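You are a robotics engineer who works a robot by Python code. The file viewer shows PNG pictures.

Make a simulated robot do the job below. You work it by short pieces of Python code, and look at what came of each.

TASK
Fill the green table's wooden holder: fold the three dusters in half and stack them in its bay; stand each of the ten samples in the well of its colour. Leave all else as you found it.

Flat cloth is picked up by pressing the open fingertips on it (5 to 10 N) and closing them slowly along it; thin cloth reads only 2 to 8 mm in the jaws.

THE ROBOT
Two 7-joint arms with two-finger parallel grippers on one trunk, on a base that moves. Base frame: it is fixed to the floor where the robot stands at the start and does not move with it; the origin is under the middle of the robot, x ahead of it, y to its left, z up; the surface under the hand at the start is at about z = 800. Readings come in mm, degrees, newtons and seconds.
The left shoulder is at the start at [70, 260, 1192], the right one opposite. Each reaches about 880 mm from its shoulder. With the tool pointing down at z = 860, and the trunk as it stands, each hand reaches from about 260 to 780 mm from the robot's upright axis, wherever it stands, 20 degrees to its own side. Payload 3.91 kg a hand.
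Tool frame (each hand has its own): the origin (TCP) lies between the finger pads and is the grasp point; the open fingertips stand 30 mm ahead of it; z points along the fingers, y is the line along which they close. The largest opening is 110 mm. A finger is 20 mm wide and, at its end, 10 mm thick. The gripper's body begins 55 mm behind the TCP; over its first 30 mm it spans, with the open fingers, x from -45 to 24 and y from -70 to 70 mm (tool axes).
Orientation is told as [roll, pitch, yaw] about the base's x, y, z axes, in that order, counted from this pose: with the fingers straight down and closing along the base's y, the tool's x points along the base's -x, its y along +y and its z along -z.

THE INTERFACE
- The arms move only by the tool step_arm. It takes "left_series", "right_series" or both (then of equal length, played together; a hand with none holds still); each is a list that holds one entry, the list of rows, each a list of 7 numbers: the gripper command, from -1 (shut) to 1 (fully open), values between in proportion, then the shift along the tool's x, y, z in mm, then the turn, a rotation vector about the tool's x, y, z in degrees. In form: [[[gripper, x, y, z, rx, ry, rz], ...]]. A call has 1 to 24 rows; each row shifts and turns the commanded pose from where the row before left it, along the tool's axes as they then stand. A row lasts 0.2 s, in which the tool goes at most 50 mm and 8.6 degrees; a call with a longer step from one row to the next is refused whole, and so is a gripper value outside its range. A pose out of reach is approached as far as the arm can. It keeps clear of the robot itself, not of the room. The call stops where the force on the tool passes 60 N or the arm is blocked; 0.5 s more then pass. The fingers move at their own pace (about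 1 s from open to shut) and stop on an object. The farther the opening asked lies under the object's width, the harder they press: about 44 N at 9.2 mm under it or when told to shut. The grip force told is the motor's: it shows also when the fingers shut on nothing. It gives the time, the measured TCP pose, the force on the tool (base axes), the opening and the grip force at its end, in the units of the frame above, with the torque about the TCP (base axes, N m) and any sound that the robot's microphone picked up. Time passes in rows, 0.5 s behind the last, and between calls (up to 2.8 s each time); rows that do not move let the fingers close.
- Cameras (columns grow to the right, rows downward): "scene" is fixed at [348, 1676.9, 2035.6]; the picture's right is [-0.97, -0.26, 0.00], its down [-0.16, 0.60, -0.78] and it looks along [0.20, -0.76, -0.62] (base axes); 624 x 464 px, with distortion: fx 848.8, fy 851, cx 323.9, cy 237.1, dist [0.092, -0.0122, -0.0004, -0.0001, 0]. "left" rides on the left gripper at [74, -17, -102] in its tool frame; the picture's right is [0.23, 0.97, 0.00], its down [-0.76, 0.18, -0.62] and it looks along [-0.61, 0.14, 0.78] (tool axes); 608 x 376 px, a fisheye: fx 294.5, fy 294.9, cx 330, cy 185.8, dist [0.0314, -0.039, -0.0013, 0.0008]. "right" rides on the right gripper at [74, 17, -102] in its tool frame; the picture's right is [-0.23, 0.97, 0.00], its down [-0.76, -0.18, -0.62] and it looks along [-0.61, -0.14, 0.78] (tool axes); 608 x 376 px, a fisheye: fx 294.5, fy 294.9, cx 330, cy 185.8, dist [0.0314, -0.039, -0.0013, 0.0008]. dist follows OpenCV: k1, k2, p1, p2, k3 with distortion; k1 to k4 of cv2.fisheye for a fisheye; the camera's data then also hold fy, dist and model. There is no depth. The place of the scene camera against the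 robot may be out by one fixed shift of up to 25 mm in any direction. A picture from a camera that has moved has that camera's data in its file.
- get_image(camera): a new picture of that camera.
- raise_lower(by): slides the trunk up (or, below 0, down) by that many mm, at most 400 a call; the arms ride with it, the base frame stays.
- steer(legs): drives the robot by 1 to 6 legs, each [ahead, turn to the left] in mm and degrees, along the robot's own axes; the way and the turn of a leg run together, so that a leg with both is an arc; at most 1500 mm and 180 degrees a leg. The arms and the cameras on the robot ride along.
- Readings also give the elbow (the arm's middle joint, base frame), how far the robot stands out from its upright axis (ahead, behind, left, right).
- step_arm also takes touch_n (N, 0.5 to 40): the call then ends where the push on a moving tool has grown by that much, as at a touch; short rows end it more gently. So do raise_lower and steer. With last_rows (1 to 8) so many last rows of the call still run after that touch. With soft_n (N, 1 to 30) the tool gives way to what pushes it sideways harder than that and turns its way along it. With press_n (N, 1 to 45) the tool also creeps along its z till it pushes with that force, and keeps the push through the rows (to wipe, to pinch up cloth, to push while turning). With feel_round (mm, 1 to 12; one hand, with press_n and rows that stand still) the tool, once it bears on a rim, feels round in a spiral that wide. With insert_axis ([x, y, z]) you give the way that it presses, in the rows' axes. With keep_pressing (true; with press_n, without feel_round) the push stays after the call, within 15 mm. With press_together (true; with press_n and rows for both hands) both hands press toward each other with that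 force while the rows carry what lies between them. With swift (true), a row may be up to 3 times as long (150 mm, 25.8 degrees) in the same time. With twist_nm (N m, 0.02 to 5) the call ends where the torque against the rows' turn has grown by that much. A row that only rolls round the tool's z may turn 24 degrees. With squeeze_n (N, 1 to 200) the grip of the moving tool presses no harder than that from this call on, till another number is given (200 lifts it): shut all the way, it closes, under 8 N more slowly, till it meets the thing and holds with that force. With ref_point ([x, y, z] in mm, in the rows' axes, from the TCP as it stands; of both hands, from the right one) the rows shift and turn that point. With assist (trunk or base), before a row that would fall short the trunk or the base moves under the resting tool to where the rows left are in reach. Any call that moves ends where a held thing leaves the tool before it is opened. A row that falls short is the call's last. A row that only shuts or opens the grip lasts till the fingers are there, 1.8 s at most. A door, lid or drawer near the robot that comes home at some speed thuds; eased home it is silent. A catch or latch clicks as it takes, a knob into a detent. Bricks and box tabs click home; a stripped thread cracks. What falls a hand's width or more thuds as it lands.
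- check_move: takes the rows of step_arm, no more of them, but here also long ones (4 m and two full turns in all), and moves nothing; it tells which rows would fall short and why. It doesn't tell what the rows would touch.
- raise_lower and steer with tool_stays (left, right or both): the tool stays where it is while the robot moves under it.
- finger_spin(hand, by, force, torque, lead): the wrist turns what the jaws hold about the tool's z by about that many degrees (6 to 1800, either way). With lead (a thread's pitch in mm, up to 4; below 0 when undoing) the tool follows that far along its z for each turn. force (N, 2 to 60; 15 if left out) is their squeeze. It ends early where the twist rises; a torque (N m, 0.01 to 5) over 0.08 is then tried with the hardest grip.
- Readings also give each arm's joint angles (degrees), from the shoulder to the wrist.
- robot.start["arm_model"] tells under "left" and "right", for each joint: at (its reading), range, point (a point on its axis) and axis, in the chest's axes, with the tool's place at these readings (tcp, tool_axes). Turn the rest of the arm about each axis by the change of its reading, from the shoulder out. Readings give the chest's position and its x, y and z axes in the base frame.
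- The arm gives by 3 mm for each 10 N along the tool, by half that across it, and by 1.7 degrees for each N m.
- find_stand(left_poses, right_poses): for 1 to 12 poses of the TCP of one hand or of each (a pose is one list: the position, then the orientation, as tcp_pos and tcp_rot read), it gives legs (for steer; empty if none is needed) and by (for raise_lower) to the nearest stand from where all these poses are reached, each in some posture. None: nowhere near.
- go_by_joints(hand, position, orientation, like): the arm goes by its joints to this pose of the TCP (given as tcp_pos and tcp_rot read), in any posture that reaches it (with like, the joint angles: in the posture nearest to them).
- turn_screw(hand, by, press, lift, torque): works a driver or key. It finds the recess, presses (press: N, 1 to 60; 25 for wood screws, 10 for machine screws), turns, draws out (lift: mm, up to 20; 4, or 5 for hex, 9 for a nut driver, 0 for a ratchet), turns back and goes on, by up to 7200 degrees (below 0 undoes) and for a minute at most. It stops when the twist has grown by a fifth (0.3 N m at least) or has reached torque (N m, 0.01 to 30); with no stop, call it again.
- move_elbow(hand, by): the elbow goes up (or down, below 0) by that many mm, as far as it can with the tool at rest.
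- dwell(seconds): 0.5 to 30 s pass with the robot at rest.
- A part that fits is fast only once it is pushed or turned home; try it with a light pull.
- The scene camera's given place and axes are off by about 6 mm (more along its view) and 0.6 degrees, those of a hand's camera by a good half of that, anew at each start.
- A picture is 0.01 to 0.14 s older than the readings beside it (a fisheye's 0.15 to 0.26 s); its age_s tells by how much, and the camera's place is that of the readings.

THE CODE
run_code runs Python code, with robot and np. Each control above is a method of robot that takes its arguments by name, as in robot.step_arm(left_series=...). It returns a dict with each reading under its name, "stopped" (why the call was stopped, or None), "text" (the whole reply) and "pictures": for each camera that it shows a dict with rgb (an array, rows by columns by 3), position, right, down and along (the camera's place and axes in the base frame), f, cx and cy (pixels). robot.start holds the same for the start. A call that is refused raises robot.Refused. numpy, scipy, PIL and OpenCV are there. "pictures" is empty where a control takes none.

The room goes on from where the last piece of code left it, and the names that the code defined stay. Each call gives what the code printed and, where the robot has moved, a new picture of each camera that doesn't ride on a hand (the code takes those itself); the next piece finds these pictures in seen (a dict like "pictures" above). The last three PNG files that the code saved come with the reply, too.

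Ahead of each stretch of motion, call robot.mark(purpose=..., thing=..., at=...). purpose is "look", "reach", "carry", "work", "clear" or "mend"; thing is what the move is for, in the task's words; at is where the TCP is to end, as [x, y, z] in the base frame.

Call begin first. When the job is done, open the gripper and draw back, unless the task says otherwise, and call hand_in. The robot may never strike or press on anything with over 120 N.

Request:
begin()

```text
The code runs in /workdir/runs/start0.
time_s: 0.0
left_tcp_pos: [576.5, 252.5, 1084.4]
left_tcp_rot: [0.1, 0.2, 0.1]
left_ft_force: [0.0, 0.0, 0.0]
left_torque: [0.0, 0.0, 0.0]
left_gripper_width: 110.0
left_grip_force: 0.2
left_joint angles: [125.4, 23.3, -125.7, 87.6, -71.7, 33.1, 149.5]
left_elbow: [372.0, 387.0, 1385.0]
right_tcp_pos: [571.8, -283.8, 988.6]
right_tcp_rot: [0.0, 0.0, 0.0]
right_ft_force: [0.0, 0.0, 0.0]
right_torque: [0.0, 0.0, 0.0]
right_gripper_width: 110.0
right_grip_force: 0.1
right_joint angles: [114.2, 30.0, -122.6, 91.4, -69.7, 20.3, 149.0]
right_elbow: [388.0, -427.0, 1316.0]
trunk travel left (down, up): [-702.0, 238.0]
robot x, y, heading: [-0.4, 4.4, -0.3]
stands out: [630.0, 280.0, 470.0, 510.0]
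chest position: [0.3, 0.0, 1191.9]
chest axes: [[1.0, 0.0, -0.0002], [0.0, 1.0, 0.0], [0.0002, 0.0, 1.0]]
at 0 s; pictures: scene
```

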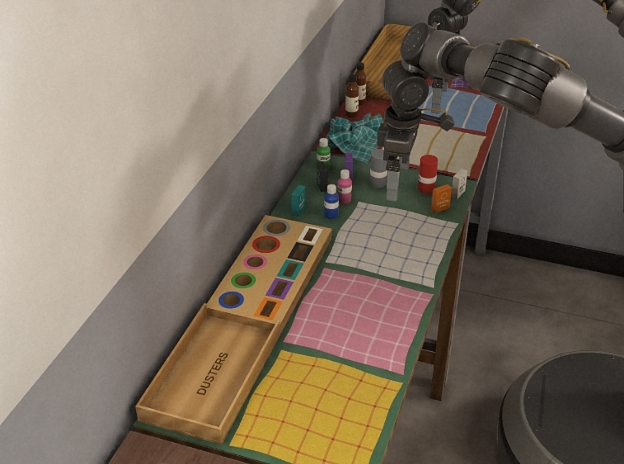

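```python
from PIL import Image
import json
print({k:v for k,v in robot.start.items() if k not in ('pictures',)})
pics={}
for c in ['scene','left','right']:
    r=robot.get_image(camera=c)
    p=r['pictures'][c]
    pics[c]=p
    print(c,{k:v for k,v in p.items() if k!='rgb'})
    im=Image.fromarray(p['rgb']); im=im.resize((im.width*2,im.height*2),Image.LANCZOS); im.save(f'{c}0.png')
```

```text
{'stopped': None, 'text': 'time_s: 0.0\nleft_tcp_pos: [576.5, 252.5, 1084.4]\nleft_tcp_rot: [0.1, 0.2, 0.1]\nleft_ft_force: [0.0, 0.0, 0.0]\nleft_torque: [0.0, 0.0, 0.0]\nleft_gripper_width: 110.0\nleft_grip_force: 0.2\nleft_joint angles: [125.4, 23.3, -125.7, 87.6, -71.7, 33.1, 149.5]\nleft_elbow: [372.0, 387.0, 1385.0]\nright_tcp_pos: [571.8, -283.8, 988.6]\nright_tcp_rot: [0.0, 0.0, 0.0]\nright_ft_force: [0.0, 0.0, 0.0]\nright_torque: [0.0, 0.0, 0.0]\nright_gripper_width: 110.0\nright_grip_force: 0.1\nright_joint angles: [114.2, 30.0, -122.6, 91.4, -69.7, 20.3, 149.0]\nright_elbow: [388.0, -427.0, 1316.0]\ntrunk travel left (down, up): [-702.0, 238.0]\nrobot x, y, heading: [-0.4, 4.4, -0.3]\nstands out: [630.0, 280.0, 470.0, 510.0]\nchest position: [0.3, 0.0, 1191.9]\nchest axes: [[1.0, 0.0, -0.0002], [0.0, 1.0, 0.0], [0.0002, 0.0, 1.0]]', 'time_s': 0.0, 'left_tcp_pos': [576.5, 252.5, 1084.4], 'left_tcp_rot': [0.1, 0.2, 0.1], 'left_ft_force': [0.0, 0.0, 0.0], 'left_torque': [0.0, 0.0, 0.0], 'left_gripper_width': 110.0, 'left_grip_force': 0.2, 'left_joint angles': [125.4, 23.3, -125.7, 87.6, -71.7, 33.1, 149.5], 'left_elbow': [372.0, 387.0, 1385.0], 'right_tcp_pos': [571.8, -283.8, 988.6], 'right_tcp_rot': [0.0, 0.0, 0.0], 'right_ft_force': [0.0, 0.0, 0.0], 'right_torque': [0.0, 0.0, 0.0], 'right_gripper_width': 110.0, 'right_grip_force': 0.1, 'right_joint angles': [114.2, 30.0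, -122.6, 91.4, -69.7, 20.3, 149.0], 'right_elbow': [388.0, -427.0, 1316.0], 'trunk travel left (down, up)': [-702.0, 238.0], 'robot x, y, heading': [-0.4, 4.4, -0.3], 'stands out': [630.0, 280.0, 470.0, 510.0], 'chest position': [0.3, 0.0, 1191.9], 'chest axes': [[1.0, 0.0, -0.0002], [0.0, 1.0, 0.0], [0.0002, 0.0, 1.0]], 'arm_model': {'left': {'at': [125.43, 23.29, -125.67, 87.59, -71.66, 33.08, 149.49], 'range': [[-66.0, 170.0], [-23.0, 147.0], [-147.0, 147.0], [2.0, 144.0], [-84.0, 84.0], [-115.0, 115.0], [-172.0, 172.0]], 'point': [[69.7, 187.8, 0.1], [69.7, 260.2, 0.1], [154.7, 305.1, 60.5], [371.5, 386.6, 192.7], [540.3, 230.7, 147.8], [576.5, 252.3, 82.7], [576.4, 252.4, 27.7]], 'axis': [[0.0, -1.0, 0.0], [-0.5799, 0.0, 0.8147], [-0.7483, -0.3954, -0.5326], [0.2833, 0.5356, -0.7956], [-0.7225, -0.4264, -0.5443], [-0.5095, 0.8605, 0.0022], [0.0027, -0.001, 1.0]], 'slides': [False, False, False, False, False, False, False], 'tcp': [576.0, 252.5, -107.3], 'tool_axes': [[-1.0, -0.0021, 0.0027], [-0.0021, 1.0, 0.001], [-0.0027, 0.001, -1.0]]}, 'right': {'at': [114.2, 30.03, -122.55, 91.38, -69.68, 20.31, 149.0], 'range': [[-66.0, 170.0], [-23.0, 147.0], [-147.0, 147.0], [2.0, 144.0], [-84.0, 84.0], [-115.0, 115.0], [-172.0, 172.0]], 'point': [[69.7, -187.8, 0.1], [69.7, -260.1, 0.1], [159.4, -316.9, 40.4], [387.3, -426.8, 124.6], [548.3, -269.7, 59.7], [571.3, -283.6, -13.0], [571.3, -283.7, -68.0]], 'axis': [[0.0, -1.0, 0.0], [0.4101, 0.0, -0.912], [0.7896, -0.5004, 0.3551], [-0.1001, 0.4659, 0.8792], [0.8039, -0.4827, 0.3474], [0.515, 0.8572, -0.0007], [-0.0001, -0.0007, -1.0]], 'slides': [False, False, False, False, False, False, False], 'tcp': [571.3, -283.8, -203.0], 'tool_axes': [[-1.0, -0.0001, 0.0001], [-0.0001, 1.0, -0.0007], [-0.0001, -0.0007, -1.0]]}}}
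scene {'position': array([ 348. , 1676.9, 2035.6]), 'right': array([-0.9664, -0.2572,  0.    ]), 'down': array([-0.1595,  0.5995, -0.7843]), 'along': array([ 0.2017, -0.7579, -0.6204]), 'f': 848.8, 'cx': 323.9, 'cy': 237.1, 'fy': 851.0, 'dist': array([ 0.092 , -0.0122, -0.0004, -0.0001,  0.    ]), 'model': 'radial', 'age_s': 0.101}
left {'position': array([ 503.2,  234.5, 1187.3]), 'right': array([-0.2301,  0.9732,  0.0016]), 'down': array([0.7623, 0.1792, 0.6219]), 'along': array([ 0.605 ,  0.1444, -0.7831]), 'f': 294.5, 'cx': 330.0, 'cy': 185.8, 'fy': 294.9, 'dist': array([ 0.0314, -0.039 , -0.0013,  0.0008]), 'model': 'fisheye', 'age_s': 0.206}
right {'position': array([ 496.8, -266.2, 1091.2]), 'right': array([ 2.262e-01,  9.741e-01, -2.000e-04]), 'down': array([ 0.7616, -0.1766,  0.6236]), 'along': array([ 0.6074, -0.1412, -0.7818]), 'f': 294.5, 'cx': 330.0, 'cy': 185.8, 'fy': 294.9, 'dist': array([ 0.0314, -0.039 , -0.0013,  0.0008]), 'model': 'fisheye', 'age_s': 0.226}
at 0 s; pictures: scene0.png, left0.png, right0.png
```

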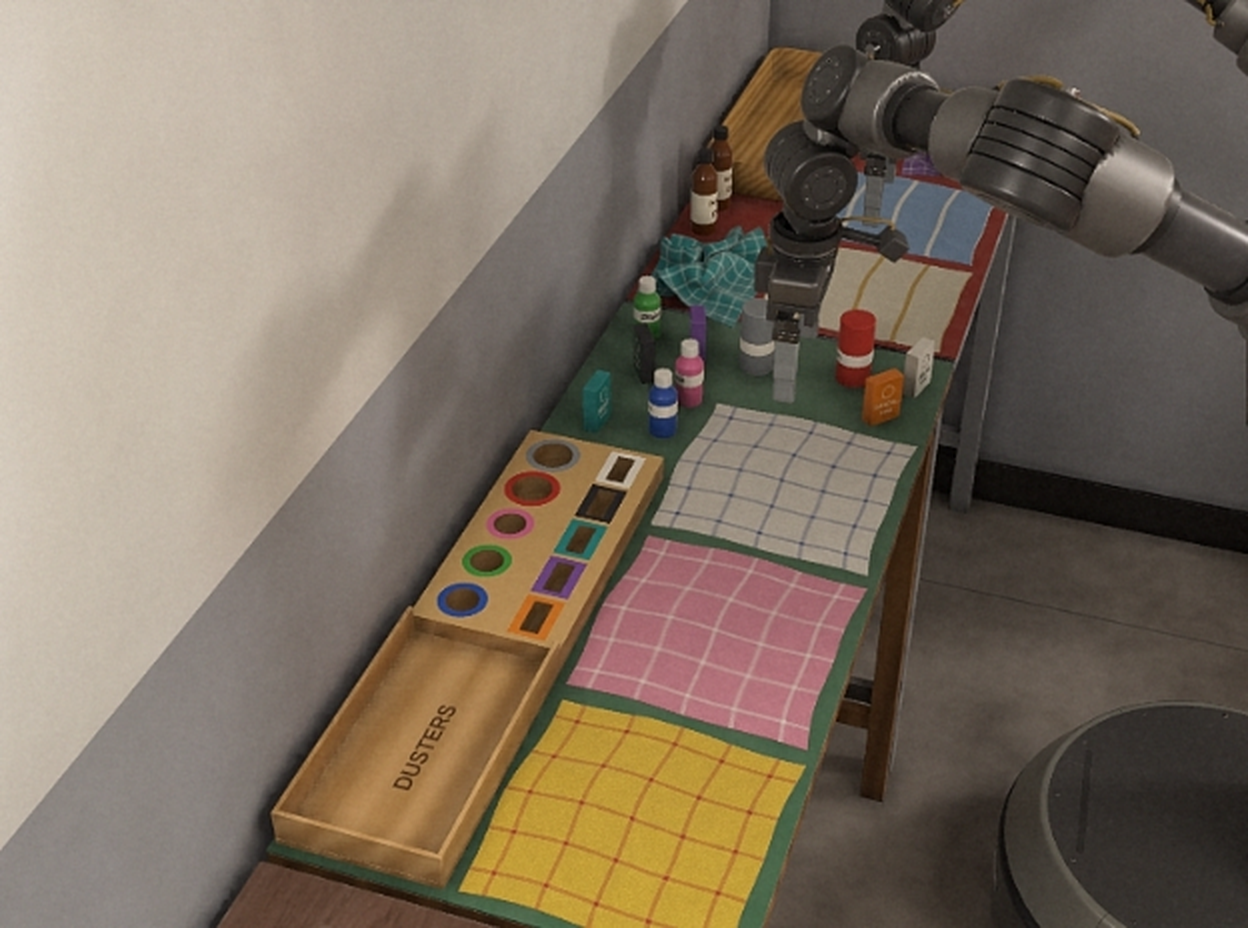

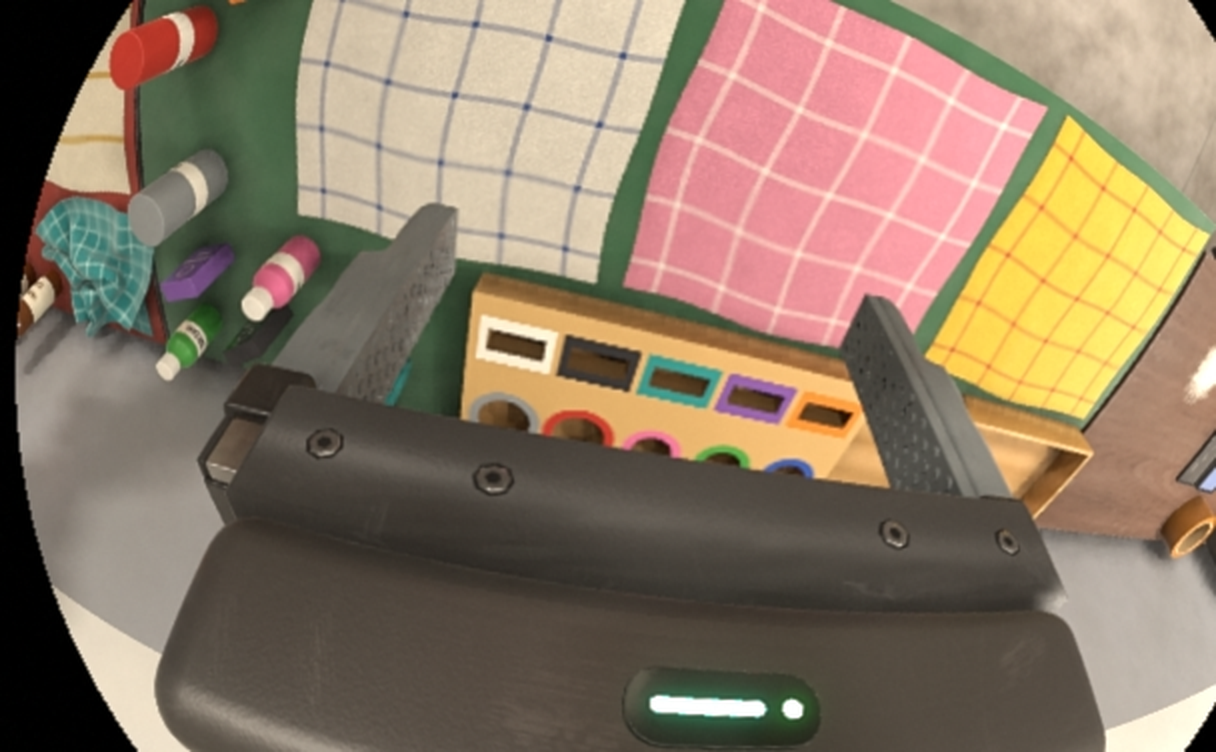

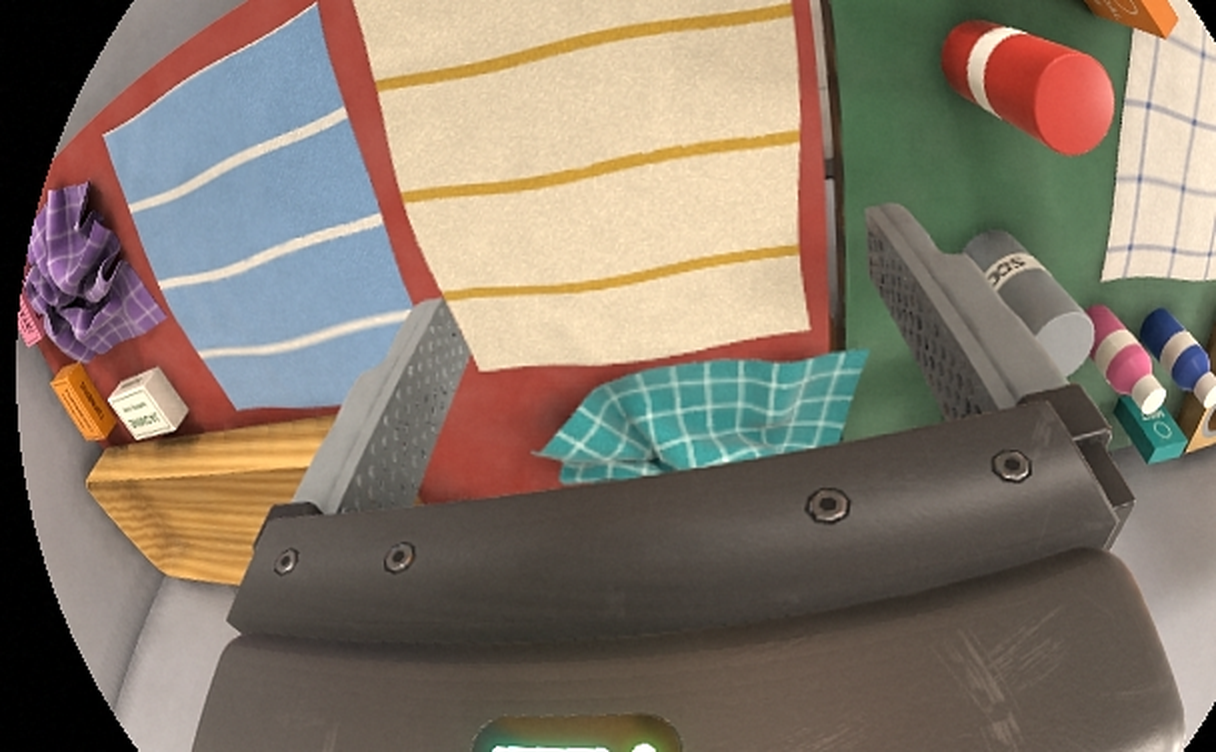

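```python
import cv2
from PIL import ImageDraw
from scipy.spatial.transform import Rotation as Rot
def camR(p): return np.array([p['right'],p['down'],p['along']],float)
def camK(p): return np.array([[p['f'],0,p['cx']],[0,p['fy'],p['cy']],[0,0,1.]])
def orthoR(R):
    u,s,vt=np.linalg.svd(R); return u@vt
def proj(p,P):
    P=np.asarray(P,float); sh=P.shape[:-1]; P=P.reshape(-1,3)
    X=(P-p['position'])@orthoR(camR(p)).T
    d=p['dist']
    if p['model']=='fisheye':
        r=np.hypot(X[:,0],X[:,1]); th=np.arctan2(r,X[:,2])
        td=th*(1+d[0]*th**2+d[1]*th**4+d[2]*th**6+d[3]*th**8)
        s=td/np.maximum(r,1e-9)
        u=p['f']*X[:,0]*s+p['cx']; v=p['fy']*X[:,1]*s+p['cy']
        u[th>1.35]=-1e4
    else:
        x=X[:,0]/X[:,2]; y=X[:,1]/X[:,2]; r2=x*x+y*y
        k=1+d[0]*r2+d[1]*r2**2+d[4]*r2**3
        xd=x*k+2*d[2]*x*y+d[3]*(r2+2*x*x); yd=y*k+d[2]*(r2+2*y*y)+2*d[3]*x*y
        u=p['f']*xd+p['cx']; v=p['fy']*yd+p['cy']
    return np.stack([u,v],-1).reshape(sh+(2,))
def ray(p,uv):
    uv=np.asarray(uv,float).reshape(-1,2); d=p['dist']
    if p['model']=='fisheye':
        x=(uv[:,0]-p['cx'])/p['f']; y=(uv[:,1]-p['cy'])/p['fy']; td=np.hypot(x,y); th=td.copy()
        for i in range(30):
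            f=th*(1+d[0]*th**2+d[1]*th**4+d[2]*th**6+d[3]*th**8)-td
            df=1+3*d[0]*th**2+5*d[1]*th**4+7*d[2]*th**6+9*d[3]*th**8
            th=th-f/df
        s=np.sin(th)/np.maximum(td,1e-9)
        X=np.stack([x*s,y*s,np.cos(th)],-1)
    else:
        n=cv2.undistortPoints(uv.reshape(-1,1,2),camK(p),np.array(d)).reshape(-1,2)
        X=np.c_[n,np.ones(len(n))]; X/=np.linalg.norm(X,axis=1)[:,None]
    return X@orthoR(camR(p))
def onz(p,uv,z):
    D=ray(p,uv); t=(z-p['position'][2])/D[:,2]
    return np.squeeze(p['position']+D*t[:,None])
def tri(obs):
    A=np.zeros((3,3)); b=np.zeros(3); L=[]
    for p,uv in obs:
        d=ray(p,uv)[0]; M=np.eye(3)-np.outer(d,d); A+=M; b+=M@p['position']; L.append((M,p['position']))
    X=np.linalg.solve(A,b)
    return X,[float(np.linalg.norm(M@(X-o))) for M,o in L]
def ortho(p,z,xr,yr,s=1.5,grid=50,name=None):
    # picture: up=+x, left=+y
    W=int((yr[1]-yr[0])*s); H=int((xr[1]-xr[0])*s)
    ys=yr[1]-(np.arange(W)+.5)/s; xs=xr[1]-(np.arange(H)+.5)/s
    YY,XX=np.meshgrid(ys,xs)
    uv=proj(p,np.stack([XX,YY,np.full_like(XX,z)],-1)).astype(np.float32)
    im=cv2.remap(p['rgb'],uv[...,0],uv[...,1],cv2.INTER_CUBIC)
    im=Image.fromarray(im)
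    if grid:
        d=ImageDraw.Draw(im,'RGBA')
        for x in range(int(np.ceil(xr[0]/grid))*grid,int(xr[1])+1,grid):
            v=(xr[1]-x)*s; d.line([(0,v),(W,v)],fill=(0,255,255,70)); d.text((2,v),str(x),fill=(255,255,0))
        for y in range(int(np.ceil(yr[0]/grid))*grid,int(yr[1])+1,grid):
            u=(yr[1]-y)*s; d.line([(u,0),(u,H)],fill=(0,255,255,70)); d.text((u+2,2),str(y),fill=(255,255,0))
    if name: im.save(name)
    return im
def crop(p,box,s=6,name=None,grid=10):
    im=Image.fromarray(p['rgb']).crop(box); im=im.resize((im.width*s,im.height*s),Image.BICUBIC)
    d=ImageDraw.Draw(im,'RGBA')
    if grid:
        for u in range(int(np.ceil(box[0]/grid))*grid,box[2],grid):
            X=(u-box[0]+.5)*s; d.line([(X,0),(X,8)],fill=(255,255,0,255)); d.text((X+2,8),str(u),fill=(255,255,0))
        for v in range(int(np.ceil(box[1]/grid))*grid,box[3],grid):
            Y=(v-box[1]+.5)*s; d.line([(0,Y),(8,Y)],fill=(255,255,0,255)); d.text((10,Y-4),str(v),fill=(255,255,0))
    if name: im.save(name)
    return im
P0=dict(pics)
ortho(P0['scene'],800,(250,900),(-300,950),1.2,name='o_scene.png')
ortho(P0['left'],800,(250,900),(-300,950),1.2,name='o_left.png')
crop(P0['scene'],(280,120,490,230),7,'c.png')
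```

```text
at 0 s; pictures: o_scene.png, o_left.png, c.png
```

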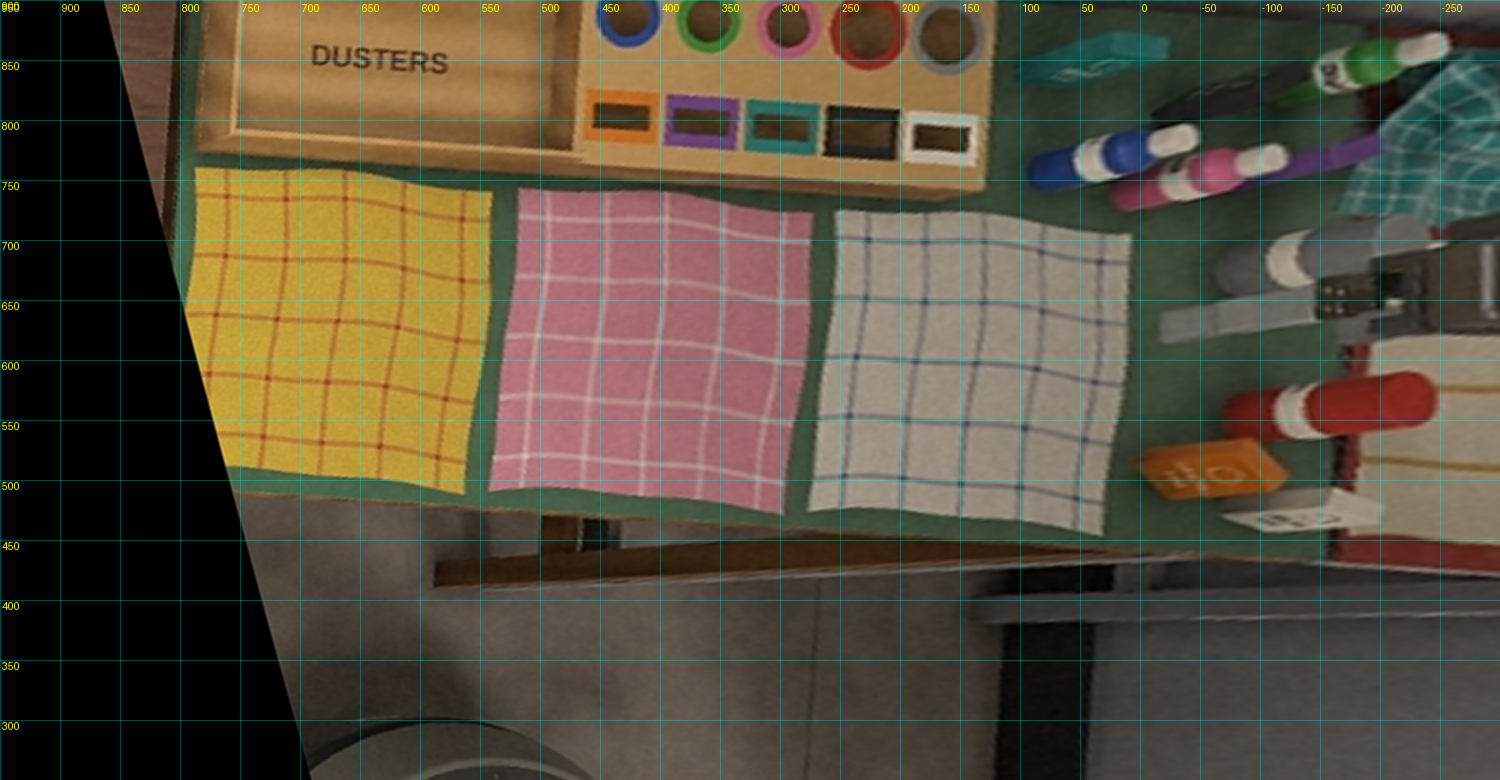

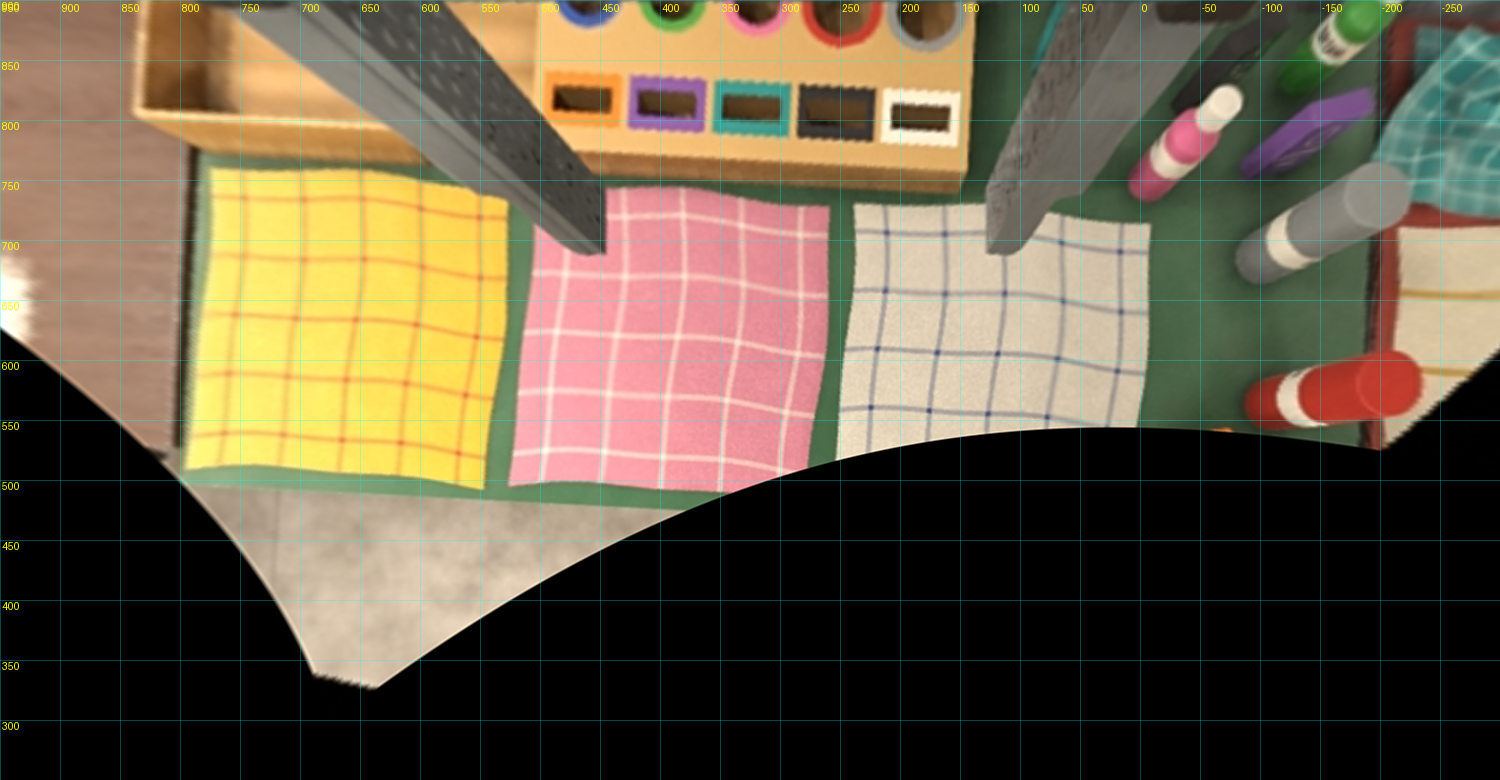

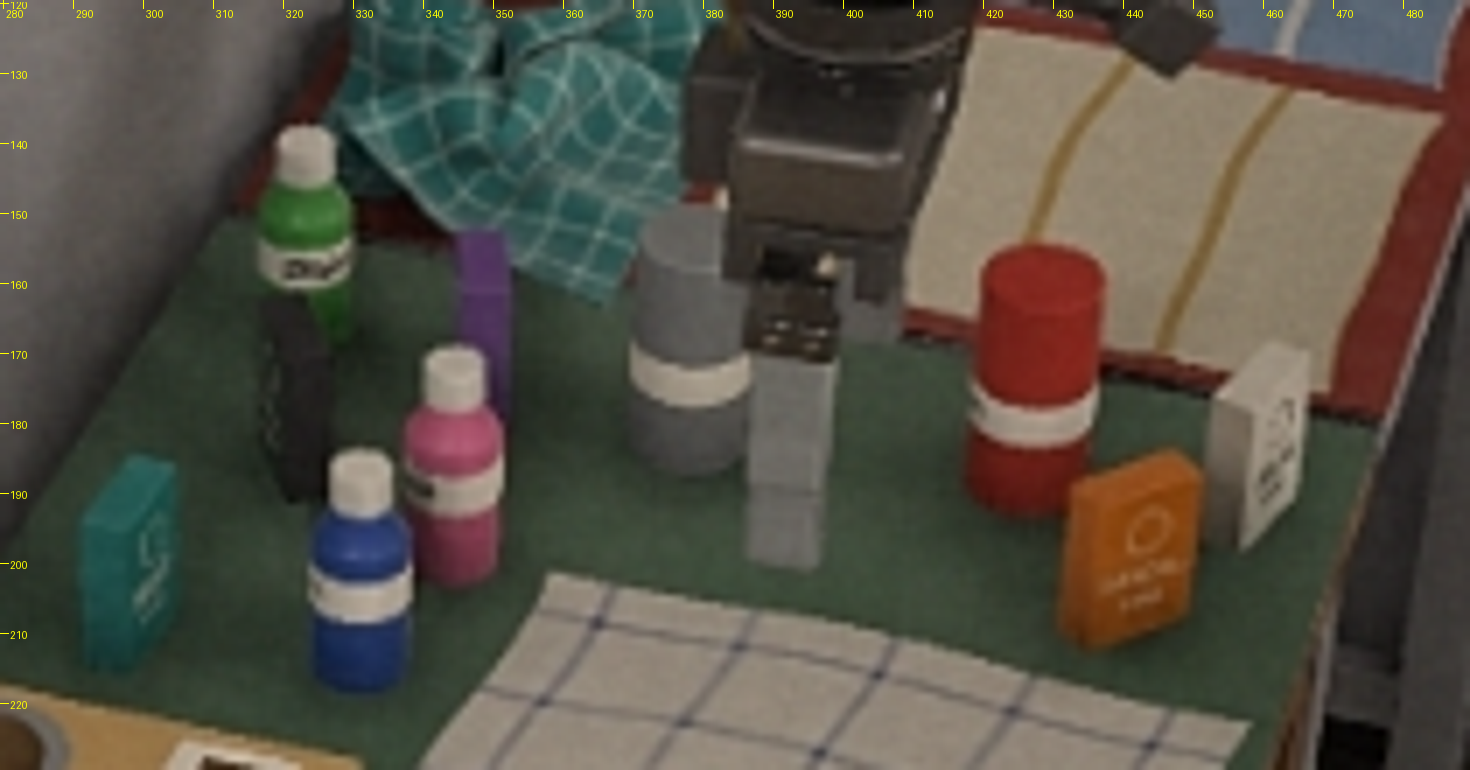

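```python
crop(P0['scene'],(125,205,345,455),5,'c1.png')
crop(P0['left'],(220,120,570,280),4,'c2.png')
crop(P0['left'],(0,0,240,220),6,'c3.png')
```

```text
at 0 s; pictures: c1.png, c2.png, c3.png
```

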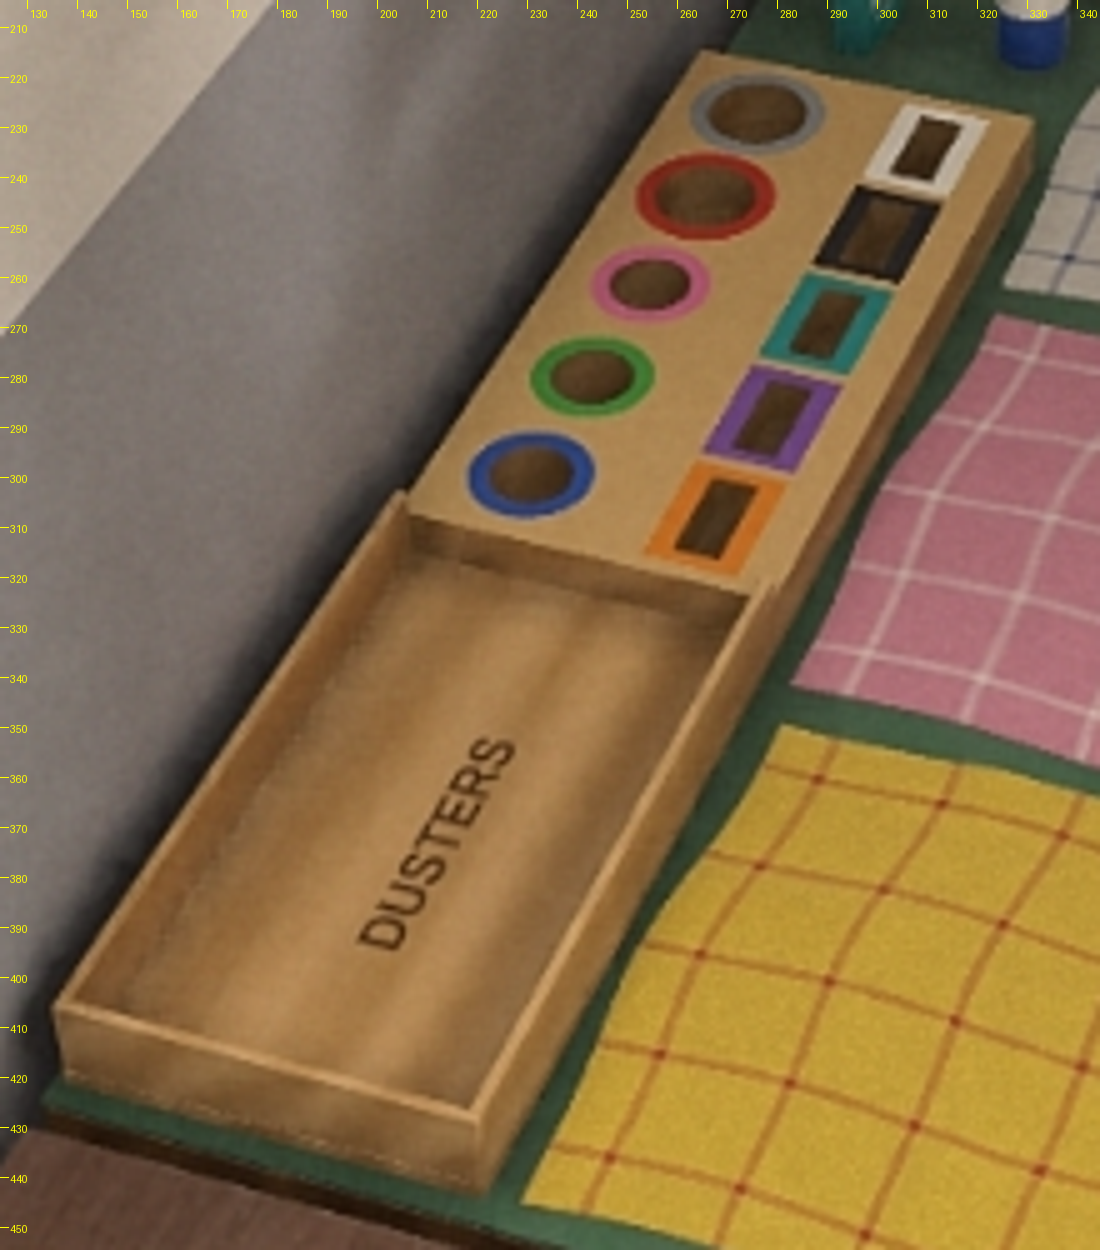

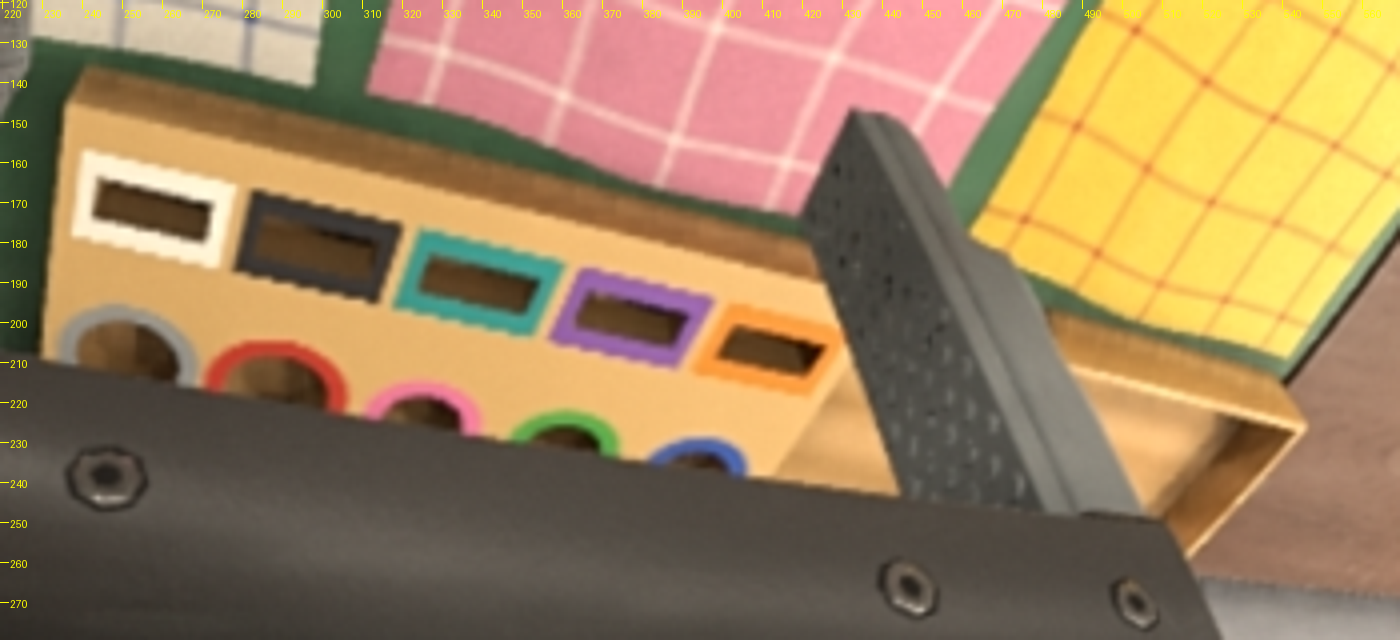

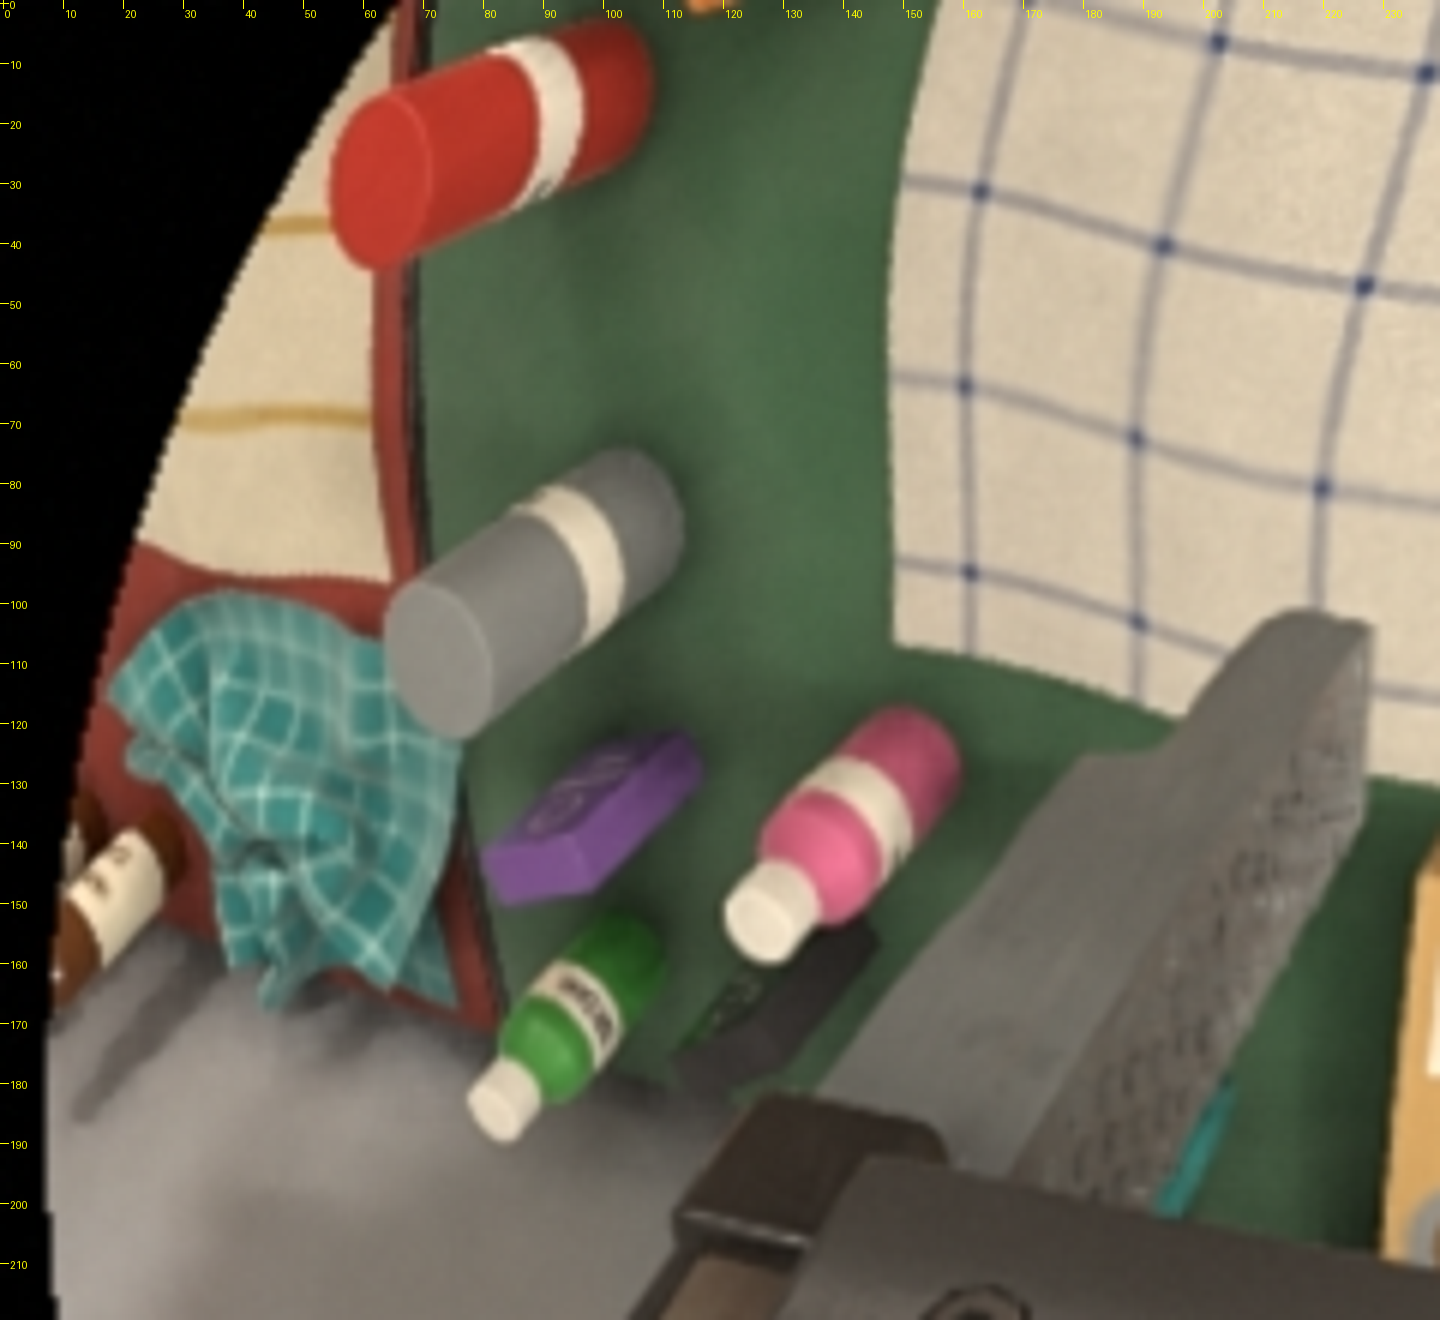

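```python
ortho(P0['right'],800,(400,950),(-400,300),1.6,name='o_right.png')
crop(P0['right'],(400,0,608,250),5,'c1.png')
def patch(p,c,z,h,s=2.0):
    n=int(2*h*s)+1
    a=(np.arange(n)-(n-1)/2)/s
    YY,XX=np.meshgrid(c[1]-a,c[0]-a)
    uv=proj(p,np.stack([XX,YY,np.full_like(XX,z)],-1)).astype(np.float32)
    ok=(uv[...,0].min()>=0)&(uv[...,0].max()<p['rgb'].shape[1])&(uv[...,1].min()>=0)&(uv[...,1].max()<p['rgb'].shape[0])
    return cv2.remap(p['rgb'],uv[...,0],uv[...,1],cv2.INTER_CUBIC).astype(np.float32),ok
def nrm(a):
    a=cv2.GaussianBlur(a,(0,0),1.5)
    return a
def match(pa,ca,pb,cb,z,h=14,srch=8,s=2.0):
    A,ok=patch(pa,ca,z,h,s); B,ok2=patch(pb,cb,z,h+srch,s)
    if not ok: return None,0
    r=cv2.matchTemplate(nrm(B),nrm(A),cv2.TM_CCOEFF_NORMED)
    i,j=np.unravel_index(r.argmax(),r.shape)
    if i in(0,r.shape[0]-1) or j in (0,r.shape[1]-1): return None,0
    di=(r[i-1,j]-r[i+1,j])/(2*(r[i-1,j]-2*r[i,j]+r[i+1,j])); dj=(r[i,j-1]-r[i,j+1])/(2*(r[i,j-1]-2*r[i,j]+r[i,j+1]))
    m=(r.shape[0]-1)/2
    c=np.array([cb[0]-(i+di-m)/s,cb[1]-(j+dj-m)/s,z])
    if not patch(pb,c,z,h,s)[1]: return None,0
    return c,float(r[i,j])
def o2w(u,v,s=1.2,x1=900,y1=950): return np.array([x1-v/s,y1-u/s])
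# approx crossings in scene ortho
G={'Y':[[(226,196),(286,199),(346,199),(404,209),(462,219)],[(226,256),(286,259),(346,259),(404,269),(462,280)],[(216,315),(277,319),(338,321),(398,327),(456,340)],[(208,374),(268,378),(327,381),(386,386),(445,399)],[(203,433),(263,436),(321,442),(380,446),(438,457)]],
'P':[[(548,218),(607,219),(667,219),(724,228),(783,237)],[(546,277),(606,281),(665,281),(724,289),(783,301)],[(540,336),(597,339),(658,342),(717,349),(775,361)],[(530,396),(590,400),(648,403),(707,409),(766,421)],[(525,456),(584,458),(643,462),(701,467),(760,478)]],
'W':[[(867,239),(926,241),(985,241),(1042,252),(1101,262)],[(865,298),(925,301),(983,302),(1041,311),(1099,322)],[(856,357),(915,361),(975,363),(1034,369),(1093,382)],[(849,416),(908,420),(967,423),(1025,428),(1084,441)],[(845,476),(903,478),(961,483),(1019,487),(1077,498)]]}
M=[]
for k,g in G.items():
    for i,row in enumerate(g):
        for j,(u,v) in enumerate(row):
            c=o2w(u,v)
            cl,q=match(P0['scene'],c,P0['left'],c+[3,-16],800)
            if cl is not None and q>0.75:
                M.append((k,i,j,c,cl)); print(k,i,j,c.round(1),(cl[:2]-c).round(1),round(q,2))
```

```text
Y 0 0 [736.7 761.7] [ -1.2 -14.2] 0.83
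Y 0 1 [734.2 711.7] [ -0.4 -14.7] 0.86
Y 0 2 [734.2 661.7] [  0.1 -14.6] 0.86
Y 0 3 [725.8 613.3] [  0.9 -14.5] 0.91
Y 0 4 [717.5 565. ] [  1.5 -14.5] 0.92
Y 1 0 [686.7 761.7] [ -0.4 -15.5] 0.83
Y 1 1 [684.2 711.7] [  0.1 -15.6] 0.86
Y 1 2 [684.2 661.7] [  0.7 -15.7] 0.89
Y 1 3 [675.8 613.3] [  1.4 -15.3] 0.88
Y 1 4 [666.7 565. ] [  2.2 -15.3] 0.89
Y 2 0 [637.5 770. ] [  0.  -15.6] 0.86
Y 2 1 [634.2 719.2] [  0.7 -15.6] 0.87
Y 2 2 [632.5 668.3] [  1.4 -15.6] 0.89
Y 2 3 [627.5 618.3] [  2.  -16.1] 0.9
Y 2 4 [616.7 570. ] [  2.7 -16. ] 0.91
Y 3 1 [585.  726.7] [  1.3 -16.2] 0.88
Y 3 2 [582.5 677.5] [  1.8 -15.8] 0.89
Y 3 3 [578.3 628.3] [  2.4 -16.8] 0.88
Y 3 4 [567.5 579.2] [  3.2 -16.6] 0.91
Y 4 1 [536.7 730.8] [  1.6 -16.5] 0.89
Y 4 2 [531.7 682.5] [  2.3 -16.9] 0.9
Y 4 3 [528.3 633.3] [  2.9 -17.2] 0.9
Y 4 4 [519.2 585. ] [  3.5 -16.9] 0.91
P 0 1 [717.5 444.2] [  3.  -15.4] 0.94
P 0 2 [717.5 394.2] [  3.7 -13.8] 0.95
P 0 3 [710.  346.7] [  4.4 -15. ] 0.97
P 0 4 [702.5 297.5] [  5.  -14.5] 0.94
P 1 0 [669.2 495. ] [  3.  -15.7] 0.93
P 1 1 [665.8 445. ] [  3.5 -16. ] 0.96
P 1 2 [665.8 395.8] [  4.2 -16. ] 0.96
P 1 3 [659.2 346.7] [  5.  -16.1] 0.97
P 1 4 [649.2 297.5] [  5.4 -16.6] 0.96
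P 2 0 [620. 500.] [  3.4 -16.4] 0.92
P 2 1 [617.5 452.5] [  4.  -16.3] 0.94
P 2 2 [615.  401.7] [  4.6 -16.7] 0.96
P 2 3 [609.2 352.5] [  5.4 -16.9] 0.96
P 2 4 [599.2 304.2] [  6.1 -16.8] 0.95
P 3 0 [570.  508.3] [  4.  -16.9] 0.93
P 3 1 [566.7 458.3] [  4.6 -17.2] 0.92
P 3 2 [564.2 410. ] [  5.2 -17.2] 0.94
P 3 3 [559.2 360.8] [  5.7 -17. ] 0.96
P 3 4 [549.2 311.7] [  6.4 -17.7] 0.95
P 4 0 [520.  512.5] [  4.5 -17.3] 0.92
P 4 1 [518.3 463.3] [  4.9 -17.3] 0.92
P 4 2 [515.  414.2] [  5.6 -17. ] 0.92
P 4 3 [510.8 365.8] [  6.1 -17.6] 0.95
W 0 0 [700.8 227.5] [  6.  -15.6] 0.96
W 0 1 [699.2 178.3] [  6.5 -16.1] 0.98
W 0 3 [690.   81.7] [  7.7 -16.7] 0.96
W 0 4 [681.7  32.5] [  8.5 -16.6] 0.95
W 1 0 [651.7 229.2] [  6.6 -16.5] 0.97
W 1 1 [649.2 179.2] [  6.9 -16.9] 0.97
W 1 2 [648.3 130.8] [  7.4 -17.3] 0.96
W 1 3 [640.8  82.5] [  8.3 -17. ] 0.96
W 1 4 [631.7  34.2] [  9.  -17.7] 0.95
W 2 0 [602.5 236.7] [  6.8 -17.4] 0.96
W 2 1 [599.2 187.5] [  7.4 -17.8] 0.96
W 2 2 [597.5 137.5] [  8. -18.] 0.96
W 2 3 [592.5  88.3] [  8.6 -17.8] 0.97
W 2 4 [581.7  39.2] [  9.3 -18.5] 0.96
W 3 0 [553.3 242.5] [  7.3 -17.8] 0.95
W 3 1 [550.  193.3] [  7.7 -18.3] 0.95
W 3 2 [547.5 144.2] [  8.4 -18.5] 0.95
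at 0 s; pictures: o_right.png, c1.png
```

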